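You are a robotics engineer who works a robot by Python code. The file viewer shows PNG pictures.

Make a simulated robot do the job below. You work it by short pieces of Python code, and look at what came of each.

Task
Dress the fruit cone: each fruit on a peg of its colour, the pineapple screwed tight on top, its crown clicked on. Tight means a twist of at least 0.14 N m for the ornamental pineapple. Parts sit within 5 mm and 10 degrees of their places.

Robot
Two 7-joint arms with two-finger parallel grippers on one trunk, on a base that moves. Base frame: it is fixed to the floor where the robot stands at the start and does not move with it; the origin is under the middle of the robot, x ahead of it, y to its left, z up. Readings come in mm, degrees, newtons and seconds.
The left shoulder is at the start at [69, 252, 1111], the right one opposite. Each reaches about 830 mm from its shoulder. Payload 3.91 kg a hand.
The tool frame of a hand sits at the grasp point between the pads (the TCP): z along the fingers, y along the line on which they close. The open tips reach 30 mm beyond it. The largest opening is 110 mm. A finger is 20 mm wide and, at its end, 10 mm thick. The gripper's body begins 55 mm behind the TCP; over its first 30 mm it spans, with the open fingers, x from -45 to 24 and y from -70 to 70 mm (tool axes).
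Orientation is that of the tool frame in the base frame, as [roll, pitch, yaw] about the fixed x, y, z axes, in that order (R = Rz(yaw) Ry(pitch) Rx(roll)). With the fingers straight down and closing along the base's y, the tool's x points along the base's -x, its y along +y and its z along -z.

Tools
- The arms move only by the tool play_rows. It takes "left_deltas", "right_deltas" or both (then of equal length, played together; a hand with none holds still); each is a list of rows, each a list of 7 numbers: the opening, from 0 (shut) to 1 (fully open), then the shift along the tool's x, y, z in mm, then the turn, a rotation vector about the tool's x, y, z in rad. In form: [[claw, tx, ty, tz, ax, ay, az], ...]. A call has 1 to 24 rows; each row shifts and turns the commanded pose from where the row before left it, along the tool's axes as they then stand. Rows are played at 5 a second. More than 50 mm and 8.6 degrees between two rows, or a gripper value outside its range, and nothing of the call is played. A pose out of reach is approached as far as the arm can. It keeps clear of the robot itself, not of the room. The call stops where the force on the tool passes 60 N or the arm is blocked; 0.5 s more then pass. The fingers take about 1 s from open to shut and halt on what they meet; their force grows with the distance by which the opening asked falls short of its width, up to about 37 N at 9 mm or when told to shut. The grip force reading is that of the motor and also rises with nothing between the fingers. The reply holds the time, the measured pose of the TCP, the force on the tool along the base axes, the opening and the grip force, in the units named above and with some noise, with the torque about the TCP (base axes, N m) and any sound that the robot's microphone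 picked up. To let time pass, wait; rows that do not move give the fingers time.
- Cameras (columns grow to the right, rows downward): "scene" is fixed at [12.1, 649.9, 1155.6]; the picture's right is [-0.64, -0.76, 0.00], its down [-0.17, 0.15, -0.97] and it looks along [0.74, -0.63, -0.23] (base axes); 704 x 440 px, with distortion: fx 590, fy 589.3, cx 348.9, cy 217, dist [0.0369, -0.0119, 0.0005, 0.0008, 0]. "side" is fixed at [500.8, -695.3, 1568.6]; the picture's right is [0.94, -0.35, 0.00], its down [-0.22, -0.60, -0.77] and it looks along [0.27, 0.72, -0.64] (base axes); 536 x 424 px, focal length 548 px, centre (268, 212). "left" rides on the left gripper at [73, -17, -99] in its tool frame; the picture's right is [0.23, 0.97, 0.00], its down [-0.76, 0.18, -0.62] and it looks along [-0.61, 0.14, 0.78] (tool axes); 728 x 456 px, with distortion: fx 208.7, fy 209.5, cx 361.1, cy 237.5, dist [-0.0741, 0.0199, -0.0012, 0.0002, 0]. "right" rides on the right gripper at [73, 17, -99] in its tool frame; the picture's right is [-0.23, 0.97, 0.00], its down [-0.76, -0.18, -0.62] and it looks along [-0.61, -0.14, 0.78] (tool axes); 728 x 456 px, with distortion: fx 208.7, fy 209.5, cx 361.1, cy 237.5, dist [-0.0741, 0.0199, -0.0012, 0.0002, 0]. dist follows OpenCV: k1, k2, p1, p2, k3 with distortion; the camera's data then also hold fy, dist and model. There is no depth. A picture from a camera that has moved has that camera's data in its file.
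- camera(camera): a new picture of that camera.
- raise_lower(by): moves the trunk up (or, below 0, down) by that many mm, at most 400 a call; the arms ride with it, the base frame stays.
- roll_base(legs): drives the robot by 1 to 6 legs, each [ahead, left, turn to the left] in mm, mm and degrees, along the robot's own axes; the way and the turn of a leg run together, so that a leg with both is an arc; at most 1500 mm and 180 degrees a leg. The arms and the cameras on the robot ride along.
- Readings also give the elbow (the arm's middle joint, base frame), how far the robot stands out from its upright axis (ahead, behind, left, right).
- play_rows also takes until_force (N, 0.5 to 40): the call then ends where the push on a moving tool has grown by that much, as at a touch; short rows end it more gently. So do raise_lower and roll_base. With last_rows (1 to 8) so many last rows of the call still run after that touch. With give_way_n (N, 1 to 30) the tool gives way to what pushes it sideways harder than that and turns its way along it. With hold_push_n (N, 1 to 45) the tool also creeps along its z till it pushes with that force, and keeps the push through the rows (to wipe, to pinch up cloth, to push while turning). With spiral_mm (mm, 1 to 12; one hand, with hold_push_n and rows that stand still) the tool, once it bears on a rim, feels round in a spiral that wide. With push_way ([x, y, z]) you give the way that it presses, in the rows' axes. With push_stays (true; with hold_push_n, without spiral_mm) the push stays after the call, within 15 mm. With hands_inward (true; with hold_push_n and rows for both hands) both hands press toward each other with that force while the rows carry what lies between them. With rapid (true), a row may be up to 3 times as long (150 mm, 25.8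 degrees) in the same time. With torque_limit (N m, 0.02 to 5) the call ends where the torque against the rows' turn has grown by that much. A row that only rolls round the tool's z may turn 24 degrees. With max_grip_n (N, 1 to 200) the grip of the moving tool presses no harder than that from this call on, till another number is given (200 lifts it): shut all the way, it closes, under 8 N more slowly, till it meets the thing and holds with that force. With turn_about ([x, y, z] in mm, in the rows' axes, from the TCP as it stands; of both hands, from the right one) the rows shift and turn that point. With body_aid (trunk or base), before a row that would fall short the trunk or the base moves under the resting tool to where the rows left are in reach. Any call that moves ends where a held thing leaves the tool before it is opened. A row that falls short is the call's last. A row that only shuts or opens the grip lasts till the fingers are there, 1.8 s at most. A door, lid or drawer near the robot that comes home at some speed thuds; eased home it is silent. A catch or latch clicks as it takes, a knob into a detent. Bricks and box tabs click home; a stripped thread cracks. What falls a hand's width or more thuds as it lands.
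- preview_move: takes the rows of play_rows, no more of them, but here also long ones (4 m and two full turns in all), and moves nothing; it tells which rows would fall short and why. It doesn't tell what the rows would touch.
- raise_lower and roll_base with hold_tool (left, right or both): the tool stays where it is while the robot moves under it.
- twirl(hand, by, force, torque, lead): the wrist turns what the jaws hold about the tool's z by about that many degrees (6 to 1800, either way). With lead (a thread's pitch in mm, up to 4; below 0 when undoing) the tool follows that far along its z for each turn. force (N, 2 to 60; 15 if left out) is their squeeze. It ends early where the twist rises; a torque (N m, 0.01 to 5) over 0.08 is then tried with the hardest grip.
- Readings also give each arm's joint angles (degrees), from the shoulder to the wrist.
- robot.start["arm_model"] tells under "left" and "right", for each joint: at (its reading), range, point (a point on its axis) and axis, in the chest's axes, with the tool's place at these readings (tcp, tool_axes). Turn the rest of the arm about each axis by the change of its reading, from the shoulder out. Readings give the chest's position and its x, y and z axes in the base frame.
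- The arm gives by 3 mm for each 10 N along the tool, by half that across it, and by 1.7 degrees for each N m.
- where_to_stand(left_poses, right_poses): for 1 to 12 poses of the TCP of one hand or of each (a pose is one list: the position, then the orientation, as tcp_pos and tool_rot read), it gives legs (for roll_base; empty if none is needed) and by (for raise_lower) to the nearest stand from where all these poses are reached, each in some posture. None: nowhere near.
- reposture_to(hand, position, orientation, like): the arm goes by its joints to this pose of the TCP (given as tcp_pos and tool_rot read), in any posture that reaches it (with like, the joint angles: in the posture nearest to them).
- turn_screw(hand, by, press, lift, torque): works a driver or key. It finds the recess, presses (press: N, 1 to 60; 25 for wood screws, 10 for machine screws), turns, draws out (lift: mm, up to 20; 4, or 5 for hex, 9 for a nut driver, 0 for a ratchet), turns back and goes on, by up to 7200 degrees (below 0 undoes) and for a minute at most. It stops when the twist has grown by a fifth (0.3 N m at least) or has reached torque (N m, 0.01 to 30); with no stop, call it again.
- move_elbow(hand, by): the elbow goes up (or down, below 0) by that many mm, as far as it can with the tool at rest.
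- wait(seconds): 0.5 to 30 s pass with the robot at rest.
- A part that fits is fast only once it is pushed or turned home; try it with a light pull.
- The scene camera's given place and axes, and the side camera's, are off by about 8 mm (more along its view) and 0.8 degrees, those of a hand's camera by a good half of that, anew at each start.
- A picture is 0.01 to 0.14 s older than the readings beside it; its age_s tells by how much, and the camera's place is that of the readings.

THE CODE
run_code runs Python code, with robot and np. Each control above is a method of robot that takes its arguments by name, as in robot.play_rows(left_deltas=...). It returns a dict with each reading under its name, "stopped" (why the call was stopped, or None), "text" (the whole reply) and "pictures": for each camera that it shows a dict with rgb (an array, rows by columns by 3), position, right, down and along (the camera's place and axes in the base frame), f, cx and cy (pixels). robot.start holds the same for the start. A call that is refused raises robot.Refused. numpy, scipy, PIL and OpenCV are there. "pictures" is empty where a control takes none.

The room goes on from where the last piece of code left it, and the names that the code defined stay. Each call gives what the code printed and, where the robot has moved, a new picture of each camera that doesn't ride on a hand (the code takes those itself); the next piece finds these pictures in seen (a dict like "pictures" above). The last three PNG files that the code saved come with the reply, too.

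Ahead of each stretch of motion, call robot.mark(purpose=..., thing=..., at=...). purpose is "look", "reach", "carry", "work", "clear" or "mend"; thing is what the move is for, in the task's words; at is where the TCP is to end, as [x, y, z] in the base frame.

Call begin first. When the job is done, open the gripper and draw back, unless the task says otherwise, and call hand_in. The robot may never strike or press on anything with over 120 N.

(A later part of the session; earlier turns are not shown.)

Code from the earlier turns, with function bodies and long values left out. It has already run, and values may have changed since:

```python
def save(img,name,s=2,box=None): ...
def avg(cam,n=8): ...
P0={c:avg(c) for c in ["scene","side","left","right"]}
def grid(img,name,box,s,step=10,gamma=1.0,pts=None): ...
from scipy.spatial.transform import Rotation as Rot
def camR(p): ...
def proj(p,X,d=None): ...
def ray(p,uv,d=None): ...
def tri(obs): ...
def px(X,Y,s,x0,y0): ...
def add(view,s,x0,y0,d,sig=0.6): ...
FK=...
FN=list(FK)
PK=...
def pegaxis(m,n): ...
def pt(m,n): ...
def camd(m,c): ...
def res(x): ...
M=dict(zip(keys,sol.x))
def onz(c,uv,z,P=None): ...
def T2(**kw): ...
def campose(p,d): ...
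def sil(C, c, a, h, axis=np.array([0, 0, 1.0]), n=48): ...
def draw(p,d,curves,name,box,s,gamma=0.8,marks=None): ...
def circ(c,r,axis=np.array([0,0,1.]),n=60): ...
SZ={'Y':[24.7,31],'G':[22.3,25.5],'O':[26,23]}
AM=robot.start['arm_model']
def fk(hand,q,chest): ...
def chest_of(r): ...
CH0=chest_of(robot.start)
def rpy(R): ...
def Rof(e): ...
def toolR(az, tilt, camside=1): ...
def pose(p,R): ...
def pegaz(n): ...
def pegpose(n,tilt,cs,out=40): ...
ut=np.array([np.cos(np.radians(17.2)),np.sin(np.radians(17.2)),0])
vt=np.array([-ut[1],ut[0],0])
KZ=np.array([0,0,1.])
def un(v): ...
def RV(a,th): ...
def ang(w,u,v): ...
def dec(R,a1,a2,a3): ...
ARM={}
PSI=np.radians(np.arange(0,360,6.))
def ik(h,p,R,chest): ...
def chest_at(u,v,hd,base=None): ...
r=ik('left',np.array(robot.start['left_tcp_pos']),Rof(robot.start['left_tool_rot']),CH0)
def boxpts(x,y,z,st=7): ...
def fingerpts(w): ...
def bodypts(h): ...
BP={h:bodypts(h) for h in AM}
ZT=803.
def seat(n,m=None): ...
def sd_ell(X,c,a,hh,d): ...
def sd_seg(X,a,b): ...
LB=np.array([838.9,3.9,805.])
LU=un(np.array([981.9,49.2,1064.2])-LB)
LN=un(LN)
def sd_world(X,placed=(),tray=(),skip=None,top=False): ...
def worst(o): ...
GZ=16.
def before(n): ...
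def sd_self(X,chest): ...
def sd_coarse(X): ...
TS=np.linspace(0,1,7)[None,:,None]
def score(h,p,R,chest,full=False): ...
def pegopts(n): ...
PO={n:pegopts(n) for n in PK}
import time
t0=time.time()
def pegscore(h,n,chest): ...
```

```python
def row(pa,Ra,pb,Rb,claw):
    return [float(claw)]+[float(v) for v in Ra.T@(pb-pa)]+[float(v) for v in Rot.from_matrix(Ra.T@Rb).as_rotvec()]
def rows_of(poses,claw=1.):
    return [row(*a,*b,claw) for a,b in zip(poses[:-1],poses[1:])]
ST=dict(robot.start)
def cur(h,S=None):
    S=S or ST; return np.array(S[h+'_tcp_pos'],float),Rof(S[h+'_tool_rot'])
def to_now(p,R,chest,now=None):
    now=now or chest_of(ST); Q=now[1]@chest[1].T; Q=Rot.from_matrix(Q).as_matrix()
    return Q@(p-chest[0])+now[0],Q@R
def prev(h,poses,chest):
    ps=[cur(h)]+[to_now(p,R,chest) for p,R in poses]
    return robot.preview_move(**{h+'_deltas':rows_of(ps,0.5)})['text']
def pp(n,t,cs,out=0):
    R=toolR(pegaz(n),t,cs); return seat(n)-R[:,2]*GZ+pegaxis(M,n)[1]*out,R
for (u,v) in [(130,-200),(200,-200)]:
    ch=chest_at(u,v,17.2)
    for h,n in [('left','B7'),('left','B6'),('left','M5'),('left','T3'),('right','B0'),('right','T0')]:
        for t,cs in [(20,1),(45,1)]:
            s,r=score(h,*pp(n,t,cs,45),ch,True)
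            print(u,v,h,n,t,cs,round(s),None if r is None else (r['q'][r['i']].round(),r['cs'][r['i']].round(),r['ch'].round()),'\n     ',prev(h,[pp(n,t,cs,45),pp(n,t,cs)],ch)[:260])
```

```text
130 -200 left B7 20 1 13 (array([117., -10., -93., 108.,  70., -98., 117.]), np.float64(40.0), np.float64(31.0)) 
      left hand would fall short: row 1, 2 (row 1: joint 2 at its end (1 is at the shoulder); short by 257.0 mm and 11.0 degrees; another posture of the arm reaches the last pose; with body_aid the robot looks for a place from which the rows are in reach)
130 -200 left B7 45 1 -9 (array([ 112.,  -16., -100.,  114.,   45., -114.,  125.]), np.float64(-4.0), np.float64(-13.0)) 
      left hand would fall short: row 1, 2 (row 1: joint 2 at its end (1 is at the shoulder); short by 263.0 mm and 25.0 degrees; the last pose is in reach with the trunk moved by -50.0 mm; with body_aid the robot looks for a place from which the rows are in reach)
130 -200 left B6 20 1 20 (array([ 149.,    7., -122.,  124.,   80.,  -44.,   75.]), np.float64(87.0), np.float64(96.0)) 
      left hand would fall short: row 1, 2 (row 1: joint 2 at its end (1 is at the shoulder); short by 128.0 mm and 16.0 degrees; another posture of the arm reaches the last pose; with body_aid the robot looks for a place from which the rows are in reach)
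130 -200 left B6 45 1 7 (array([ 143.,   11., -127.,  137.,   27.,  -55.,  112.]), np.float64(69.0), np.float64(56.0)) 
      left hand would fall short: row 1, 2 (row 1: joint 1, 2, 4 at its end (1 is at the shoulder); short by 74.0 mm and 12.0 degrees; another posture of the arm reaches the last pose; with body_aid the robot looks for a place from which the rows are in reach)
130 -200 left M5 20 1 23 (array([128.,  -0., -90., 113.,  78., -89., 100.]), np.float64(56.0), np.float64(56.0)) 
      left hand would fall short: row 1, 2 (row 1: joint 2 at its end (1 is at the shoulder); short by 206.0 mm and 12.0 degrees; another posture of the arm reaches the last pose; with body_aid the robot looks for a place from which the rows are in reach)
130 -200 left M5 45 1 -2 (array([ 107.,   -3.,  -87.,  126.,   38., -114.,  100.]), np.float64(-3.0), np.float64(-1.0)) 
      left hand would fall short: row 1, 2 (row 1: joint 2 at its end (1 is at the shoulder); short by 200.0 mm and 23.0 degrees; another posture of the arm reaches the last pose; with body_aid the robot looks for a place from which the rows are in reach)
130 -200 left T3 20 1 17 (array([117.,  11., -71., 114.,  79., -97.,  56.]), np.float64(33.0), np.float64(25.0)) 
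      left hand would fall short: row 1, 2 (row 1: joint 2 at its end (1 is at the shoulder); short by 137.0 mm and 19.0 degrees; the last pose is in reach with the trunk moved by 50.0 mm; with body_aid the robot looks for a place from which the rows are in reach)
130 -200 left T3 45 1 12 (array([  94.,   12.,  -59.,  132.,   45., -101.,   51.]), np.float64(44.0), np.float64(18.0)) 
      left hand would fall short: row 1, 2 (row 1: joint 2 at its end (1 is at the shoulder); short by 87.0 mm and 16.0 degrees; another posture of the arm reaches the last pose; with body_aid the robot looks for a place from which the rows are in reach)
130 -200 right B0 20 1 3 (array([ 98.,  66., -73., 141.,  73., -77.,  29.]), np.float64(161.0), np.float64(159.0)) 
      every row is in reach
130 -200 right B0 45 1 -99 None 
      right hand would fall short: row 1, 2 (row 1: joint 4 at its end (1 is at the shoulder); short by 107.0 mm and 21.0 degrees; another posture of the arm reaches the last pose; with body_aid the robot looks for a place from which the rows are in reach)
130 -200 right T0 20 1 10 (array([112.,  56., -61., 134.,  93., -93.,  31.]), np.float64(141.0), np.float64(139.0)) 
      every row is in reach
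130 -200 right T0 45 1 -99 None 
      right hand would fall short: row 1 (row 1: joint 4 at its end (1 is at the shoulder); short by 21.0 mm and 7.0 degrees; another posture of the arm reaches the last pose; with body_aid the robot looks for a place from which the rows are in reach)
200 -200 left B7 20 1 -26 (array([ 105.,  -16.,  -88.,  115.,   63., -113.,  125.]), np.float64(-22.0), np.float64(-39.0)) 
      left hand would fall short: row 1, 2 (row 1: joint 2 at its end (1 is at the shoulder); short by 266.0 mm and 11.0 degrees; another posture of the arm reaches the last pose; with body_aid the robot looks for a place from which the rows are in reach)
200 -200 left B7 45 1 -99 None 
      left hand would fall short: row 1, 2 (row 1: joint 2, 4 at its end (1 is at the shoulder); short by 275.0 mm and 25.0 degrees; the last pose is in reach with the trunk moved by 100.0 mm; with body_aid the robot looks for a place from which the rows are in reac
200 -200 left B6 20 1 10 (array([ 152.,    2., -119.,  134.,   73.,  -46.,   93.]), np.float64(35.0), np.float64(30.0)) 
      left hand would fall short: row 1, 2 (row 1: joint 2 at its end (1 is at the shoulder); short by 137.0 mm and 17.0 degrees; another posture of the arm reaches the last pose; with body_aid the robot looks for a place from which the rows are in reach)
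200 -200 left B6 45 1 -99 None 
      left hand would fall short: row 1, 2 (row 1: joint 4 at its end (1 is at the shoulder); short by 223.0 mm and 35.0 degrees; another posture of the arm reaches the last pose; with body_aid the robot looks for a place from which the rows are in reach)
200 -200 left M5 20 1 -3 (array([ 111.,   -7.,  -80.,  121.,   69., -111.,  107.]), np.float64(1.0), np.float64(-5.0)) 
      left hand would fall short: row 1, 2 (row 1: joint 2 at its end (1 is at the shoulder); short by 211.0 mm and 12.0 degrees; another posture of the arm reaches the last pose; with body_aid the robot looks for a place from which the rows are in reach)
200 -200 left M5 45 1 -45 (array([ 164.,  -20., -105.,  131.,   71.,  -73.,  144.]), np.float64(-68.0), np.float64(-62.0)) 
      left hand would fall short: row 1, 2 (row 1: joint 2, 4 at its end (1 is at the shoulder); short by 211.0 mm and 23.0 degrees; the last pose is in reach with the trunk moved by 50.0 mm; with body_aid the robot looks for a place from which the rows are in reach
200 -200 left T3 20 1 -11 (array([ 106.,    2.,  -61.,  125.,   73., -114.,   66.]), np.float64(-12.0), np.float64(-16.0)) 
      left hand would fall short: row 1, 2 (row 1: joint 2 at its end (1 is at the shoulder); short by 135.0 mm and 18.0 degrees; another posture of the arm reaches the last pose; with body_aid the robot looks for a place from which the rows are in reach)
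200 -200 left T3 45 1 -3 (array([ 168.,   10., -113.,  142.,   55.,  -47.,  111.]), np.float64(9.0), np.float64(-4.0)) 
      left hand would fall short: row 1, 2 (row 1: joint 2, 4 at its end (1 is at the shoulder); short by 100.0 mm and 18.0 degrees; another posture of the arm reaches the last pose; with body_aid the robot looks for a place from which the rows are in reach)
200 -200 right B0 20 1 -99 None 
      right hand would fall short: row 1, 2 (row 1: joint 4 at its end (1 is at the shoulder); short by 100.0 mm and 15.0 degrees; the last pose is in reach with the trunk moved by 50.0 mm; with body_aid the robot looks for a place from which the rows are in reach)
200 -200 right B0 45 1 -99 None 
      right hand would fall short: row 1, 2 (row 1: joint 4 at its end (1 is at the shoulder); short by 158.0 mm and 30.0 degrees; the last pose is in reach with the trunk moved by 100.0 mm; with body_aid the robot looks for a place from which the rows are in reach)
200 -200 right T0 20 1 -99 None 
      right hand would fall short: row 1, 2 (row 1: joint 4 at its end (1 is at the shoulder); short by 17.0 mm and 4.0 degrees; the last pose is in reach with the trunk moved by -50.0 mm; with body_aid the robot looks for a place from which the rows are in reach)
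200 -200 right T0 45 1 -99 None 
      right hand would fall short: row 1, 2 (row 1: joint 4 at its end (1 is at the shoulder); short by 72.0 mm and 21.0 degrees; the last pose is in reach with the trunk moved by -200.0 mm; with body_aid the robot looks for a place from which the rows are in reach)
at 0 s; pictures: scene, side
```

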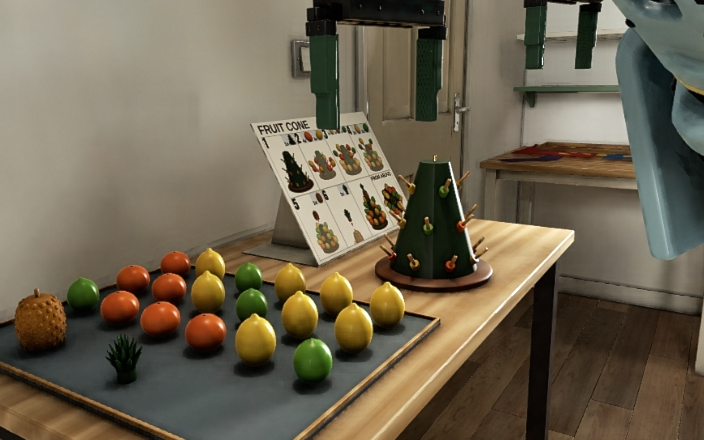

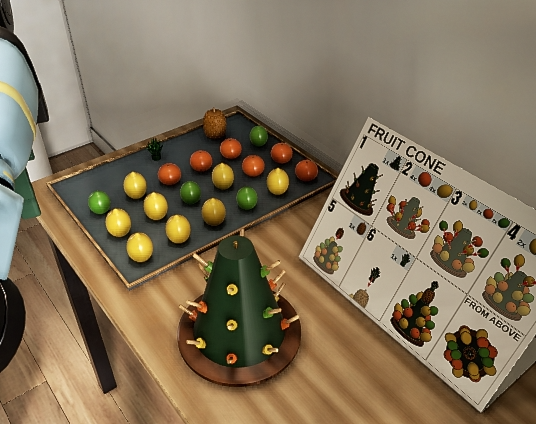

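```python
def sd_self(X,chest):
    Y=(X-chest[0])@chest[1]
    q=np.abs(Y-[-5,0,-130])-[60,90,170]
    torso=np.linalg.norm(np.maximum(q,0),axis=-1)+np.minimum(q.max(-1),0)-45
    head=np.linalg.norm(Y-[20,0,270],axis=-1)-110
    return np.minimum(torso,head)
def score(h,p,R,chest,full=False,wb=None):
    r=ik(h,p,R,chest)
    if r is not None:
        q=r['q']; ok=(q[:,1]<85)&(q[:,2]<10)&(q[:,0]>0)
        if wb: ok&=(q[:,5]*wb>0)
        if not ok.any(): r=None
        else:
            for k in('q','mg','E'): r[k]=r[k][ok]
    if r is None: return (-99,None) if full else -99
    E=r['E'][:,None]; fa=E+(r['W']-E)*TS; ua=r['S']+(E-r['S'])*(0.45+0.55*TS)
    cw=np.minimum(sd_coarse(fa).min(1)-50,sd_coarse(ua).min(1)-55)
    cs=np.minimum(sd_self(fa,chest).min(1)-50,sd_self(ua,chest).min(1)-50)
    ch=sd_self(BP[h][::9]@R.T+p,chest).min()
    d=np.linalg.norm(r['W']-r['S'])
    s=np.minimum(np.minimum(r['mg'],(638-d)/2),np.minimum(np.minimum(cw,cs),ch)/1.5)
    i=s.argmax()
    if full: r['s']=s; r['cw']=cw; r['cs']=cs; r['ch']=ch; r['i']=i; return s[i],r
    return s[i]
def fpos(f):
    if f=='pine': return np.array([815,481.5,850.])
    if f=='crown': return np.array([653,434,830.])
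    return pt(M,f)
def gp(f,al,yaw,up=0):
    R=toolR(yaw,al,1); return fpos(f)-R[:,2]*GZ+KZ*up,R
def fscore(h,f,al,chest,wb=None):
    S=chest[0]+chest[1]@ARM[h]['S']; v=S-fpos(f); az=np.degrees(np.arctan2(v[1],v[0]))
    best=(-99,None)
    for dy in range(0,360,45):
        s=score(h,*gp(f,al,az+dy),chest,wb=wb)
        if s>best[0]: s=min(s,score(h,*gp(f,al,az+dy,80),chest,wb=wb))
        if s>best[0]: best=(s,(az+dy)%360)
    return best
t0=time.time()
for u in [60,130,200,270,340]:
    for v in [-200,-100,0,100]:
        ch=chest_at(u,v,17.2)
        for h in('left','right'):
            print(u,v,h[0],' '.join(f"{f}:{max(fscore(h,f,20,ch)[0],-9):3.0f}" for f in FN),'|',' '.join(f"{n}:{max(pegscore(h,n,ch)[0],-9):3.0f}" for n in PK))
print(time.time()-t0)
```

```text
M1: 42 M2: 24 M3: 17 M4: 25 M5:  8 T0: 10 T1: 27 T2: 17 T3: 21
130 -100 l a0: 36 a1: 42 a2: 45 a3: 26 a4: -9 a5: -9 b0: 36 b1: 42 b2: 47 b3: 38 b4: -9 b5: -9 c0: 34 c1: 43 c2: 46 c3: 43 c4:  1 c5: -9 | B0: -9 B1: -9 B2: -9 B3: -9 B4: -0 B5: 40 B6: 25 B7: -9 M0: -9 M1: -9 M2: -9 M3:  1 M4: 32 M5:  6 T0: -9 T1: -9 T2: -1 T3: 24
130 -100 r a0: 25 a1: 21 a2: 18 a3: 11 a4: -9 a5: -9 b0: 22 b1: 19 b2: 13 b3: -9 b4: -9 b5: -9 c0:  9 c1:  6 c2: -9 c3: -9 c4: -9 c5: -9 | B0:  7 B1: 43 B2: 23 B3:  5 B4:  6 B5: 18 B6: 13 B7: -9 M0:  8 M1: 34 M2: 22 M3: 21 M4: 25 M5: -9 T0: 13 T1: 23 T2: 19 T3: 17
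130 0 l a0: 37 a1: 36 a2: 29 a3:  6 a4: -9 a5: -9 b0: 37 b1: 42 b2: 43 b3: 24 b4: -9 b5: -9 c0: 36 c1: 42 c2: 48 c3: 36 c4: -9 c5: -9 | B0: -9 B1: -9 B2: -9 B3: -9 B4: -9 B5: 23 B6: 11 B7: -9 M0: -9 M1: -9 M2: -9 M3: -9 M4: 20 M5: -9 T0: -9 T1: -9 T2: -9 T3:  7
130 0 r a0: 28 a1: 28 a2: 28 a3: 18 a4: -9 a5: -9 b0: 30 b1: 30 b2: 25 b3: 13 b4: -9 b5: -9 c0: 25 c1: 23 c2: 17 c3: -9 c4: -9 c5: -9 | B0: -9 B1: 36 B2: 11 B3:  5 B4:  8 B5: 17 B6:  4 B7: -9 M0: -9 M1: 27 M2: 18 M3: 21 M4: 23 M5: -9 T0: 19 T1: 19 T2: 17 T3: 11
130 100 l a0: 22 a1: 18 a2:  9 a3: -9 a4: -9 a5: -9 b0: 38 b1: 34 b2: 27 b3:  4 b4: -9 b5: -9 c0: 38 c1: 44 c2: 42 c3: 22 c4: -9 c5: -9 | B0: -9 B1: -9 B2: -9 B3: -9 B4: -9 B5:  4 B6: -9 B7: -9 M0: -9 M1: -9 M2: -9 M3: -9 M4:  2 M5: -9 T0: -9 T1: -9 T2: -9 T3: -9
130 100 r a0: 26 a1: 28 a2: 27 a3: 28 a4: -1 a5: -9 b0: 30 b1: 33 b2: 33 b3: 31 b4: -9 b5: -9 c0: 35 c1: 34 c2: 31 c3: 15 c4: -9 c5: -9 | B0: -9 B1: 28 B2:  2 B3:  3 B4:  9 B5: 17 B6:  3 B7: -9 M0: -9 M1: 22 M2:  9 M3: 20 M4: 20 M5: -9 T0: -9 T1: 12 T2: 15 T3: 11
200 -200 l a0: 26 a1: 35 a2: 43 a3: 47 a4: 32 a5: -9 b0: 22 b1: 34 b2: 43 b3: 46 b4: 36 b5: -9 c0: 23 c1: 33 c2: 41 c3: 46 c4: 34 c5: -9 | B0: -9 B1: -9 B2: -9 B3: -9 B4: 36 B5: 25 B6: 10 B7: -9 M0: -9 M1: -9 M2: -9 M3: 37 M4: 19 M5: 13 T0: -9 T1: -9 T2: 36 T3:  2
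200 -200 r a0: 14 a1: 14 a2:  9 a3:  6 a4: -9 a5: -9 b0:  7 b1:  6 b2:  1 b3: -9 b4: -9 b5: -9 c0: -9 c1: -9 c2: -9 c3: -9 c4: -9 c5: -9 | B0: -9 B1: 24 B2: 35 B3: 16 B4: 11 B5: 14 B6: 17 B7: -9 M0: -9 M1: 32 M2: 29 M3: 24 M4: 24 M5: -9 T0: -9 T1: 28 T2: 20 T3:  5
200 -100 l a0: 33 a1: 39 a2: 45 a3: 43 a4: 19 a5: -9 b0: 27 b1: 35 b2: 43 b3: 47 b4: 30 b5: -9 c0: 22 c1: 34 c2: 43 c3: 47 c4: 35 c5: -9 | B0: -9 B1: -9 B2: -9 B3: -9 B4: 18 B5: 33 B6: 20 B7: -9 M0: -9 M1: -9 M2: -9 M3: 20 M4: 26 M5:  2 T0: -9 T1: -9 T2: 19 T3: 18
200 -100 r a0: 23 a1: 22 a2: 21 a3: 18 a4:  5 a5: -9 b0: 20 b1: 20 b2: 19 b3: 12 b4: -9 b5: -9 c0: 10 c1:  9 c2:  4 c3: -9 c4: -9 c5: -9 | B0: -9 B1: 33 B2: 29 B3: 13 B4: 13 B5: 20 B6:  4 B7: -9 M0: -9 M1: 35 M2: 24 M3: 25 M4: 20 M5: -9 T0:  0 T1: 23 T2: 18 T3:  5
200 0 l a0: 36 a1: 39 a2: 35 a3: 26 a4:  0 a5: -9 b0: 35 b1: 40 b2: 46 b3: 42 b4: 17 b5: -9 c0: 28 c1: 35 c2: 43 c3: 47 c4: 29 c5: -9 | B0: -9 B1: -9 B2: -9 B3: -9 B4: -9 B5: 25 B6:  8 B7: -9 M0: -9 M1: -9 M2: -9 M3: -9 M4: 20 M5: -9 T0: -9 T1: -9 T2: -9 T3:  4
200 0 r a0: 28 a1: 29 a2: 28 a3: 24 a4: 22 a5: -9 b0: 28 b1: 30 b2: 29 b3: 27 b4:  6 b5: -9 c0: 25 c1: 25 c2: 22 c3: 14 c4: -9 c5: -9 | B0: -9 B1: 31 B2: 21 B3: 11 B4: 11 B5: 18 B6: -9 B7: -9 M0: -9 M1: 24 M2: 22 M3: 22 M4: 13 M5: -9 T0: -9 T1: 17 T2: 16 T3: -9
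200 100 l a0: 22 a1: 22 a2: 17 a3:  6 a4: -9 a5: -9 b0: 34 b1: 37 b2: 33 b3: 25 b4: -9 b5: -9 c0: 36 c1: 41 c2: 47 c3: 40 c4: 15 c5: -9 | B0: -9 B1: -9 B2: -9 B3: -9 B4: -9 B5:  7 B6: -9 B7: -9 M0: -9 M1: -9 M2: -9 M3: -9 M4:  2 M5: -9 T0: -9 T1: -9 T2: -9 T3: -9
200 100 r a0: 23 a1: 28 a2: 29 a3: 27 a4: 23 a5: -9 b0: 32 b1: 30 b2: 34 b3: 34 b4: 23 b5: -9 c0: 31 c1: 32 c2: 35 c3: 31 c4:  8 c5: -9 | B0: -9 B1: 22 B2:  9 B3:  8 B4: 10 B5: 14 B6: -9 B7: -9 M0: -9 M1: 17 M2: 18 M3: 20 M4:  7 M5: -9 T0: -9 T1: 12 T2: 13 T3: -9
270 -200 l a0: 13 a1: 29 a2: 36 a3: 44 a4: 46 a5: 24 b0:  7 b1: 25 b2: 36 b3: 41 b4: 48 b5: 28 c0:  9 c1: 25 c2: 33 c3: 42 c4: 46 c5: 27 | B0: -9 B1: -9 B2: -9 B3: 11 B4: 42 B5: 12 B6: -6 B7: -9 M0: -9 M1: -9 M2:  3 M3: 42 M4:  8 M5: -9 T0: -9 T1: -9 T2: 41 T3: -9
270 -200 r a0: 12 a1: 15 a2: 14 a3: 15 a4:  7 a5: -9 b0:  6 b1:  8 b2:  6 b3: -3 b4: -9 b5: -9 c0: -9 c1: -9 c2: -9 c3: -9 c4: -9 c5: -9 | B0: -9 B1: 11 B2: 37 B3: 27 B4: 14 B5: 14 B6: -6 B7: -9 M0: -9 M1: 17 M2: 29 M3: 25 M4: 21 M5: -9 T0: -9 T1: 30 T2: 20 T3: -9
270 -100 l a0: 25 a1: 36 a2: 42 a3: 47 a4: 41 a5: 12 b0: 13 b1: 30 b2: 36 b3: 43 b4: 47 b5: 23 c0:  8 c1: 25 c2: 36 c3: 42 c4: 47 c5: 28 | B0: -9 B1: -9 B2: -9 B3: -9 B4: 26 B5: 25 B6: -6 B7: -9 M0: -9 M1: -9 M2: -9 M3: 26 M4: 22 M5: -9 T0: -9 T1: -9 T2: 24 T3:  6
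270 -100 r a0: 21 a1: 23 a2: 23 a3: 23 a4: 23 a5: -2 b0: 19 b1: 21 b2: 22 b3: 19 b4: 10 b5: -9 c0:  8 c1: 10 c2:  8 c3:  2 c4: -9 c5: -9 | B0: -9 B1: -9 B2: 32 B3: 22 B4: 15 B5: 22 B6: -9 B7: -9 M0: -9 M1: 25 M2: 26 M3: 24 M4: 15 M5: -9 T0: -9 T1: 22 T2: 18 T3: -9
270 0 l a0: 28 a1: 36 a2: 39 a3: 34 a4: 25 a5: -9 b0: 26 b1: 36 b2: 43 b3: 47 b4: 38 b5: 10 c0: 15 c1: 31 c2: 36 c3: 44 c4: 47 c5: 22 | B0: -9 B1: -9 B2: -9 B3: -9 B4:  6 B5: 25 B6: -5 B7: -9 M0: -9 M1: -9 M2: -9 M3:  6 M4: 17 M5: -9 T0: -9 T1: -9 T2:  5 T3: -9
270 0 r a0: 22 a1: 28 a2: 29 a3: 29 a4: 30 a5: 15 b0: 27 b1: 29 b2: 30 b3: 31 b4: 26 b5: -0 c0: 23 c1: 26 c2: 25 c3: 21 c4: 12 c5: -9 | B0: -9 B1: -9 B2: 24 B3: 14 B4: 14 B5: 16 B6: -9 B7: -9 M0: -9 M1: 15 M2: 22 M3: 20 M4:  1 M5: -9 T0: -9 T1: 15 T2: 13 T3: -9
270 100 l a0: 20 a1: 22 a2: 21 a3: 15 a4:  3 a5: -9 b0: 29 b1: 34 b2: 37 b3: 32 b4: 22 b5: -9 c0: 28 c1: 36 c2: 44 c3: 47 c4: 37 c5:  9 | B0: -9 B1: -9 B2: -9 B3: -9 B4: -9 B5:  8 B6: -9 B7: -9 M0: -9 M1: -9 M2: -9 M3: -9 M4:  0 M5: -9 T0: -9 T1: -9 T2: -9 T3: -9
270 100 r a0: 11 a1: 25 a2: 28 a3: 29 a4: 29 a5: 26 b0: 21 b1: 30 b2: 32 b3: 34 b4: 30 b5: 16 c0: 29 c1: 32 c2: 33 c3: 33 c4: 29 c5:  2 | B0: -9 B1: -9 B2: 15 B3: 11 B4: 11 B5:  8 B6: -9 B7: -9 M0: -9 M1:  4 M2: 14 M3: 17 M4: -9 M5: -9 T0: -9 T1:  6 T2:  9 T3: -9
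340 -200 l a0:  1 a1: 15 a2: 31 a3: 37 a4: 43 a5: 47 b0: -9 b1: 10 b2: 28 b3: 34 b4: 41 b5: 48 c0: -9 c1: 12 c2: 26 c3: 34 c4: 42 c5: 45 | B0: -9 B1: -9 B2: -9 B3: 16 B4: 37 B5:  1 B6: -9 B7: -9 M0: -9 M1: -9 M2:  8 M3: 34 M4: -9 M5: -9 T0: -9 T1: -9 T2: 33 T3: -9
340 -200 r a0: 11 a1: 15 a2: 19 a3: 21 a4: 17 a5:  4 b0:  2 b1:  7 b2:  8 b3:  6 b4: -9 b5: -9 c0: -9 c1: -9 c2: -9 c3: -9 c4: -9 c5: -9 | B0: -9 B1: -9 B2: 27 B3: 31 B4: 20 B5: 13 B6: -9 B7: -9 M0: -9 M1:  4 M2: 28 M3: 28 M4:  2 M5: -9 T0: -9 T1: 18 T2: 23 T3: -9
340 -100 l a0: 14 a1: 27 a2: 37 a3: 45 a4: 46 a5: 38 b0:  2 b1: 16 b2: 32 b3: 37 b4: 44 b5: 45 c0: -9 c1: 11 c2: 28 c3: 35 c4: 41 c5: 48 | B0: -9 B1: -9 B2: -9 B3: -9 B4: 29 B5: 16 B6: -9 B7: -9 M0: -9 M1: -9 M2: -9 M3: 28 M4:  2 M5: -9 T0: -9 T1: -9 T2: 26 T3: -9
340 -100 r a0: 20 a1: 26 a2: 29 a3: 33 a4: 32 a5: 23 b0: 15 b1: 21 b2: 24 b3: 23 b4: 18 b5:  7 c0:  5 c1:  9 c2: 10 c3:  8 c4:  1 c5: -9 | B0: -9 B1: -9 B2: 28 B3: 27 B4: 21 B5: 16 B6: -9 B7: -9 M0: -9 M1: -9 M2: 25 M3: 22 M4: -4 M5: -9 T0: -9 T1: 20 T2: 15 T3: -9
340 0 l a0: 20 a1: 30 a2: 36 a3: 38 a4: 33 a5: 22 b0: 14 b1: 29 b2: 37 b3: 44 b4: 47 b5: 37 c0:  3 c1: 17 c2: 32 c3: 38 c4: 45 c5: 45 | B0: -9 B1: -9 B2: -9 B3: -9 B4: 11 B5: 21 B6: -9 B7: -9 M0: -9 M1: -9 M2: -9 M3: 10 M4:  1 M5: -9 T0: -9 T1: -9 T2:  8 T3: -9
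340 0 r a0: 12 a1: 24 a2: 31 a3: 32 a4: 32 a5: 30 b0: 23 b1: 28 b2: 33 b3: 34 b4: 31 b5: 25 c0: 16 c1: 24 c2: 26 c3: 25 c4: 20 c5:  9 | B0: -9 B1: -9 B2: 23 B3: 18 B4: 17 B5:  6 B6: -9 B7: -9 M0: -9 M1: -9 M2: 18 M3: 17 M4: -9 M5: -9 T0: -9 T1:  7 T2: 12 T3: -9
340 100 l a0: 15 a1: 20 a2: 22 a3: 20 a4: 14 a5: -9 b0: 22 b1: 31 b2: 34 b3: 36 b4: 31 b5: 20 c0: 15 c1: 30 c2: 37 c3: 45 c4: 46 c5: 35 | B0: -9 B1: -9 B2: -9 B3: -9 B4: -9 B5:  5 B6: -9 B7: -9 M0: -9 M1: -9 M2: -9 M3: -9 M4: -9 M5: -9 T0: -9 T1: -9 T2: -9 T3: -9
340 100 r a0: -9 a1: 14 a2: 29 a3: 31 a4: 31 a5: 30 b0: 10 b1: 23 b2: 33 b3: 33 b4: 31 b5: 30 c0: 22 c1: 30 c2: 32 c3: 33 c4: 31 c5: 28 | B0: -9 B1: -9 B2: 13 B3: 12 B4: 12 B5: -9 B6: -9 B7: -9 M0: -9 M1: -9 M2: 11 M3: 13 M4: -9 M5: -9 T0: -9 T1: -9 T2:  5 T3: -9
33.327510833740234
at 0 s; pictures: none, as the robot has not moved
```

```python
import itertools
def pegopts(n):
    o=[]
    for cs,ts in((-1,[32,45] if n[0]=='B' else [22,35,45]),(1,[20,32,45])):
        for t in ts:
            R=toolR(pegaz(n),t,cs); p=seat(n)-R[:,2]*GZ
            if worst(sd_world(BP['left']@R.T+p,before(n),skip=n))[1]>=(2 if cs<0 else 10): o.append((t,cs))
    return o
PO={n:pegopts(n) for n in PK}
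def fscore2(h,f,al,chest,wb=None):
    S=chest[0]+chest[1]@ARM[h]['S']; v=S-fpos(f); az=np.degrees(np.arctan2(v[1],v[0]))
    best=-99
    for dy in ([-40,0,40] if al>=0 else [140,180,220]):
        s=score(h,*gp(f,al,az+dy),chest,wb=wb)
        if s>best: s=min(s,score(h,*gp(f,al,az+dy,80),chest,wb=wb))
        best=max(best,s)
    return best
def search(tasks,us,vs,hs,top=6):
    out=[];thr=-5
    for u,v,hd in itertools.product(us,vs,hs):
        ch=chest_at(u,v,hd); ss=[]
        for t in tasks:
            s=pegscore(t[0],t[1],ch)[0] if t[1] in PK else fscore2(t[0],t[1],t[2],ch)
            ss.append(s)
            if s<thr: break
        else:
            out.append((min(ss),u,v,hd,np.round(ss))); out.sort(key=lambda o:-o[0]); out=out[:top]
            if len(out)==top: thr=out[-1][0]
    print(tasks)
    for o in out: print('  ',round(o[0]),o[1:])
L_,R_='left','right'
t0=time.time()
us=[0,50,100,150];vs=[-250,-170,-100,-30,40,110];hs=[-20,-5,10,25,40]
search([(R_,'c2',15),(R_,'B0'),(R_,'B1'),(L_,'B5'),(L_,'c3',10)],us,vs,hs)
search([(R_,'B7'),(R_,'B0'),(R_,'a0',0),(L_,'B6'),(L_,'B5'),(L_,'c2',0)],[-50]+us,vs,hs)
search([(L_,'B7'),(R_,'B0'),(R_,'a0',0),(L_,'B6'),(L_,'B5'),(L_,'c2',0)],[-50]+us,vs,hs)
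search([(L_,'M5'),(R_,'M0'),(R_,'T0'),(L_,'T3'),(R_,'a0',0),(R_,'a1',0),(L_,'c0',0)],[-50]+us,vs,hs)
us=[220,260,300,340];vs=[-150,-100,-50,0,50];hs=[-10,5,17,30]
search([(R_,'a5',22),(R_,'b4',15),(R_,'B3'),(R_,'B2'),(R_,'M2'),(L_,'B4'),(L_,'b5',15),(L_,'c5',15),(L_,'M3'),(L_,'M4')],us,vs,hs)
print(time.time()-t0)
```

```text
[('right', 'c2', 15), ('right', 'B0'), ('right', 'B1'), ('left', 'B5'), ('left', 'c3', 10)]
   12 (150, 40, 10, array([12., 23., 34., 27., 41.]))
   6 (100, 110, 10, array([16., 44., 18., 11.,  6.]))
   1 (100, 40, 10, array([ 1., 33., 28., 25., 17.]))
[('right', 'B7'), ('right', 'B0'), ('right', 'a0', 0), ('left', 'B6'), ('left', 'B5'), ('left', 'c2', 0)]
   20 (50, 110, -5, array([28., 43., 26., 20., 33., 34.]))
   19 (100, 40, -5, array([19., 45., 23., 29., 44., 32.]))
   18 (150, 110, -20, array([28., 48., 18., 30., 37., 28.]))
   18 (100, 110, -5, array([25., 48., 32., 18., 35., 34.]))
   17 (50, 40, -5, array([28., 48., 17., 32., 46., 33.]))
   15 (0, 110, -5, array([38., 24., 17., 21., 18., 15.]))
[('left', 'B7'), ('right', 'B0'), ('right', 'a0', 0), ('left', 'B6'), ('left', 'B5'), ('left', 'c2', 0)]
   11 (100, -30, -5, array([11., 36., 12., 26., 38., 31.]))
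   9 (150, 40, -20, array([14., 48.,  9., 23., 28., 26.]))
   8 (50, -100, 10, array([ 8., 26., 16., 34., 46., 27.]))
   7 (150, -30, -5, array([ 7., 26., 14., 23., 29., 32.]))
   6 (100, -170, 10, array([17., 16.,  6., 23., 38., 33.]))
   6 (150, -170, 10, array([13.,  6.,  8., 16., 28., 32.]))
[('left', 'M5'), ('right', 'M0'), ('right', 'T0'), ('left', 'T3'), ('right', 'a0', 0), ('right', 'a1', 0), ('left', 'c0', 0)]
   13 (50, -170, 25, array([13., 15., 19., 28., 22., 15., 35.]))
   11 (100, -100, 10, array([15., 20., 24., 30., 17., 11., 22.]))
   10 (150, -100, 10, array([12., 10., 14., 27., 18., 15., 11.]))
   8 (100, 40, -5, array([ 8., 45., 45., 27., 23., 11., 14.]))
   5 (150, 40, -5, array([ 6., 35., 37., 24., 25., 17.,  5.]))
   5 (50, -30, 10, array([ 5., 33., 36., 22., 27., 16., 33.]))
[('right', 'a5', 22), ('right', 'b4', 15), ('right', 'B3'), ('right', 'B2'), ('right', 'M2'), ('left', 'B4'), ('left', 'b5', 15), ('left', 'c5', 15), ('left', 'M3'), ('left', 'M4')]
   19 (300, -50, 17, array([24., 20., 22., 28., 24., 19., 24., 33., 19., 19.]))
   12 (340, 0, 5, array([18., 14., 17., 26., 24., 27., 45., 44., 26., 12.]))
   11 (300, -100, 17, array([14., 11., 25., 30., 27., 28., 30., 36., 27., 20.]))
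   10 (300, 50, 5, array([11., 17., 10., 22., 22., 17., 34., 43., 17., 17.]))
   10 (340, 50, 5, array([24., 22., 12., 22., 23., 18., 45., 44., 18., 10.]))
   9 (300, 0, 17, array([27., 28., 16., 21., 20.,  9., 16., 29.,  9., 15.]))
36.972376108169556
at 0 s; pictures: none, as the robot has not moved
```

```python
def t2w(h,X,S=None):
    p,R=cur(h,S); return np.atleast_2d(X)@R.T+p
def fingerwire(w):
    o=[]
    for s in(1,-1):
        t=np.linspace(0,1,12)[:,None]
        for a,b in [((10,0,30),(-10,0,30)),((10,0,30),(10,10,30)),((10,0,30),(10,0,-40)),((-10,0,30),(-10,0,-40)),((10,10,30),(10,10,0))]:
            P_=np.array(a)*(1-t)+np.array(b)*t; P_[:,1]=(P_[:,1]+w/2)*s; o.append(P_)
    return np.vstack(o)
for h,nm in(('left','a.png'),('right','b.png')):
    draw(P0[h],np.zeros(6),[t2w(h,fingerwire(110))],nm,(190,150,540,310),5,gamma=0.55)
```

```text
at 0 s; pictures: a.png, b.png
```

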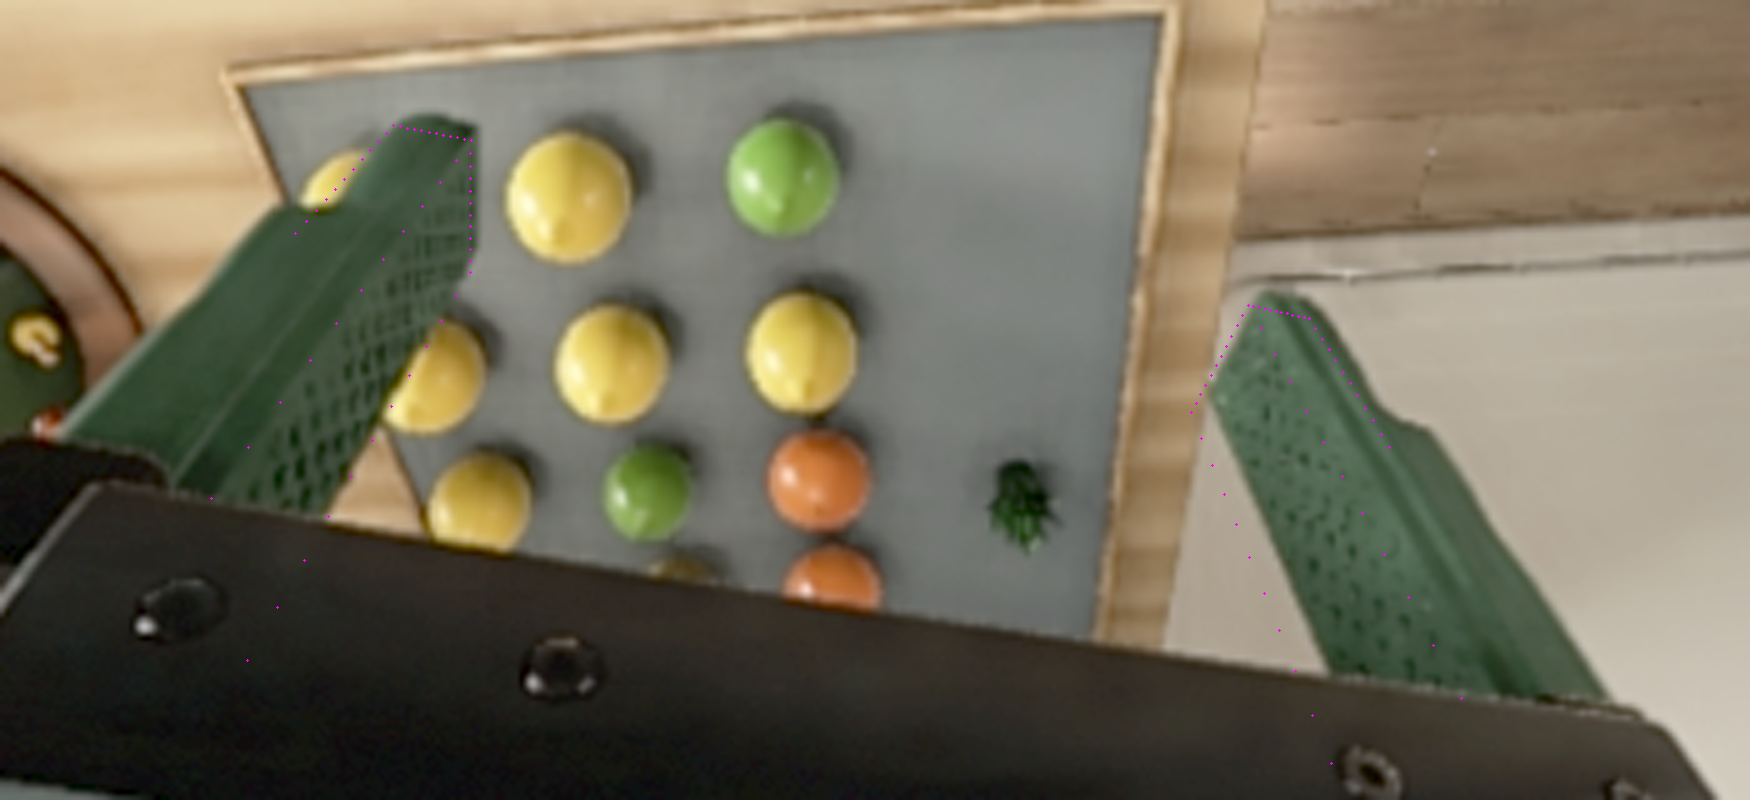

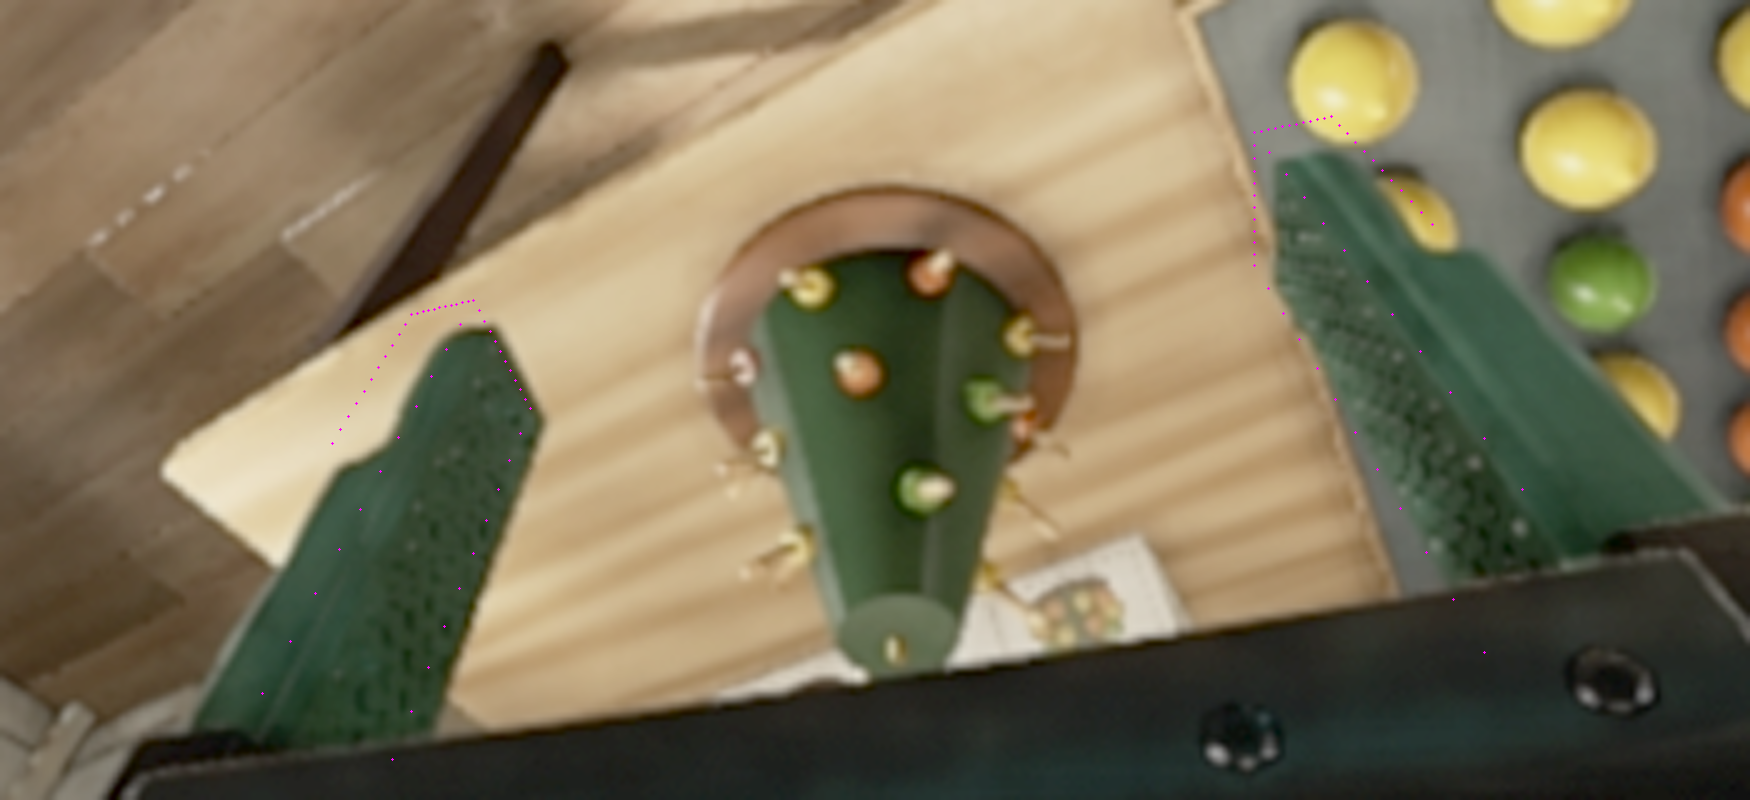

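```python
VIEWS=[]   # dict(cam,p,S,tray,placed,held,edges,pts)
WORLD=dict(tray=set(FN)|{'pine','crown'},placed=set(),held={'left':None,'right':None})
def snap(cam,n=4,add=True,tag=''):
    global ST
    rs=[robot.camera(camera=cam) for i in range(n)]
    ps=[r['pictures'][cam] for r in rs]; p=dict(ps[-1])
    p['rgb']=np.clip(np.mean([q['rgb'].astype(np.float32) for q in ps],0)+0.5,0,255).astype(np.uint8)
    for k in('position','right','down','along'): p[k]=np.mean([q[k] for q in ps],0)
    V=dict(cam=cam,p=p,tag=tag,tray=set(WORLD['tray']),placed=set(WORLD['placed']),held=dict(WORLD['held']),open={h:ST[h+'_opening'] for h in AM},tool={h:cur(h) for h in AM},E=None,use=True)
    if cam in AM:
        Rc=camR(p); Rm,tm=MOUNT[cam]; R=Rc.T@Rm; V['tool'][cam]=(p['position']-R@tm,R)
    if add: VIEWS.append(V)
    return V
MOUNT={}
for h,sg in(('left',1),('right',-1)):
    p,R=cur(h,robot.start); print(h,camR(P0[h])@R,R.T@(P0[h]['position']-p))
r=robot.camera(camera='left'); print(r.keys()); 
ps=np.array([np.r_[q['position'],q['along']*1000] for q in [robot.camera(camera='left')['pictures']['left'] for i in range(10)]]); print(ps.std(0),ps.mean(0))
```

```text
left [[ 0.23  0.97  0.  ]
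 [-0.76  0.18 -0.62]
 [-0.61  0.14  0.78]] [ 73.26 -17.57 -99.33]
right [[-0.23  0.97 -0.  ]
 [-0.76 -0.18 -0.62]
 [-0.61 -0.14  0.78]] [ 72.7   16.43 -99.23]
dict_keys(['stopped', 'text', 'taken', 'pictures'])
[0. 0. 0. 0. 0. 0.] [ 306.5  268.2 1237.1  608.2  141.2 -781.2]
at 0 s; pictures: none, as the robot has not moved
```

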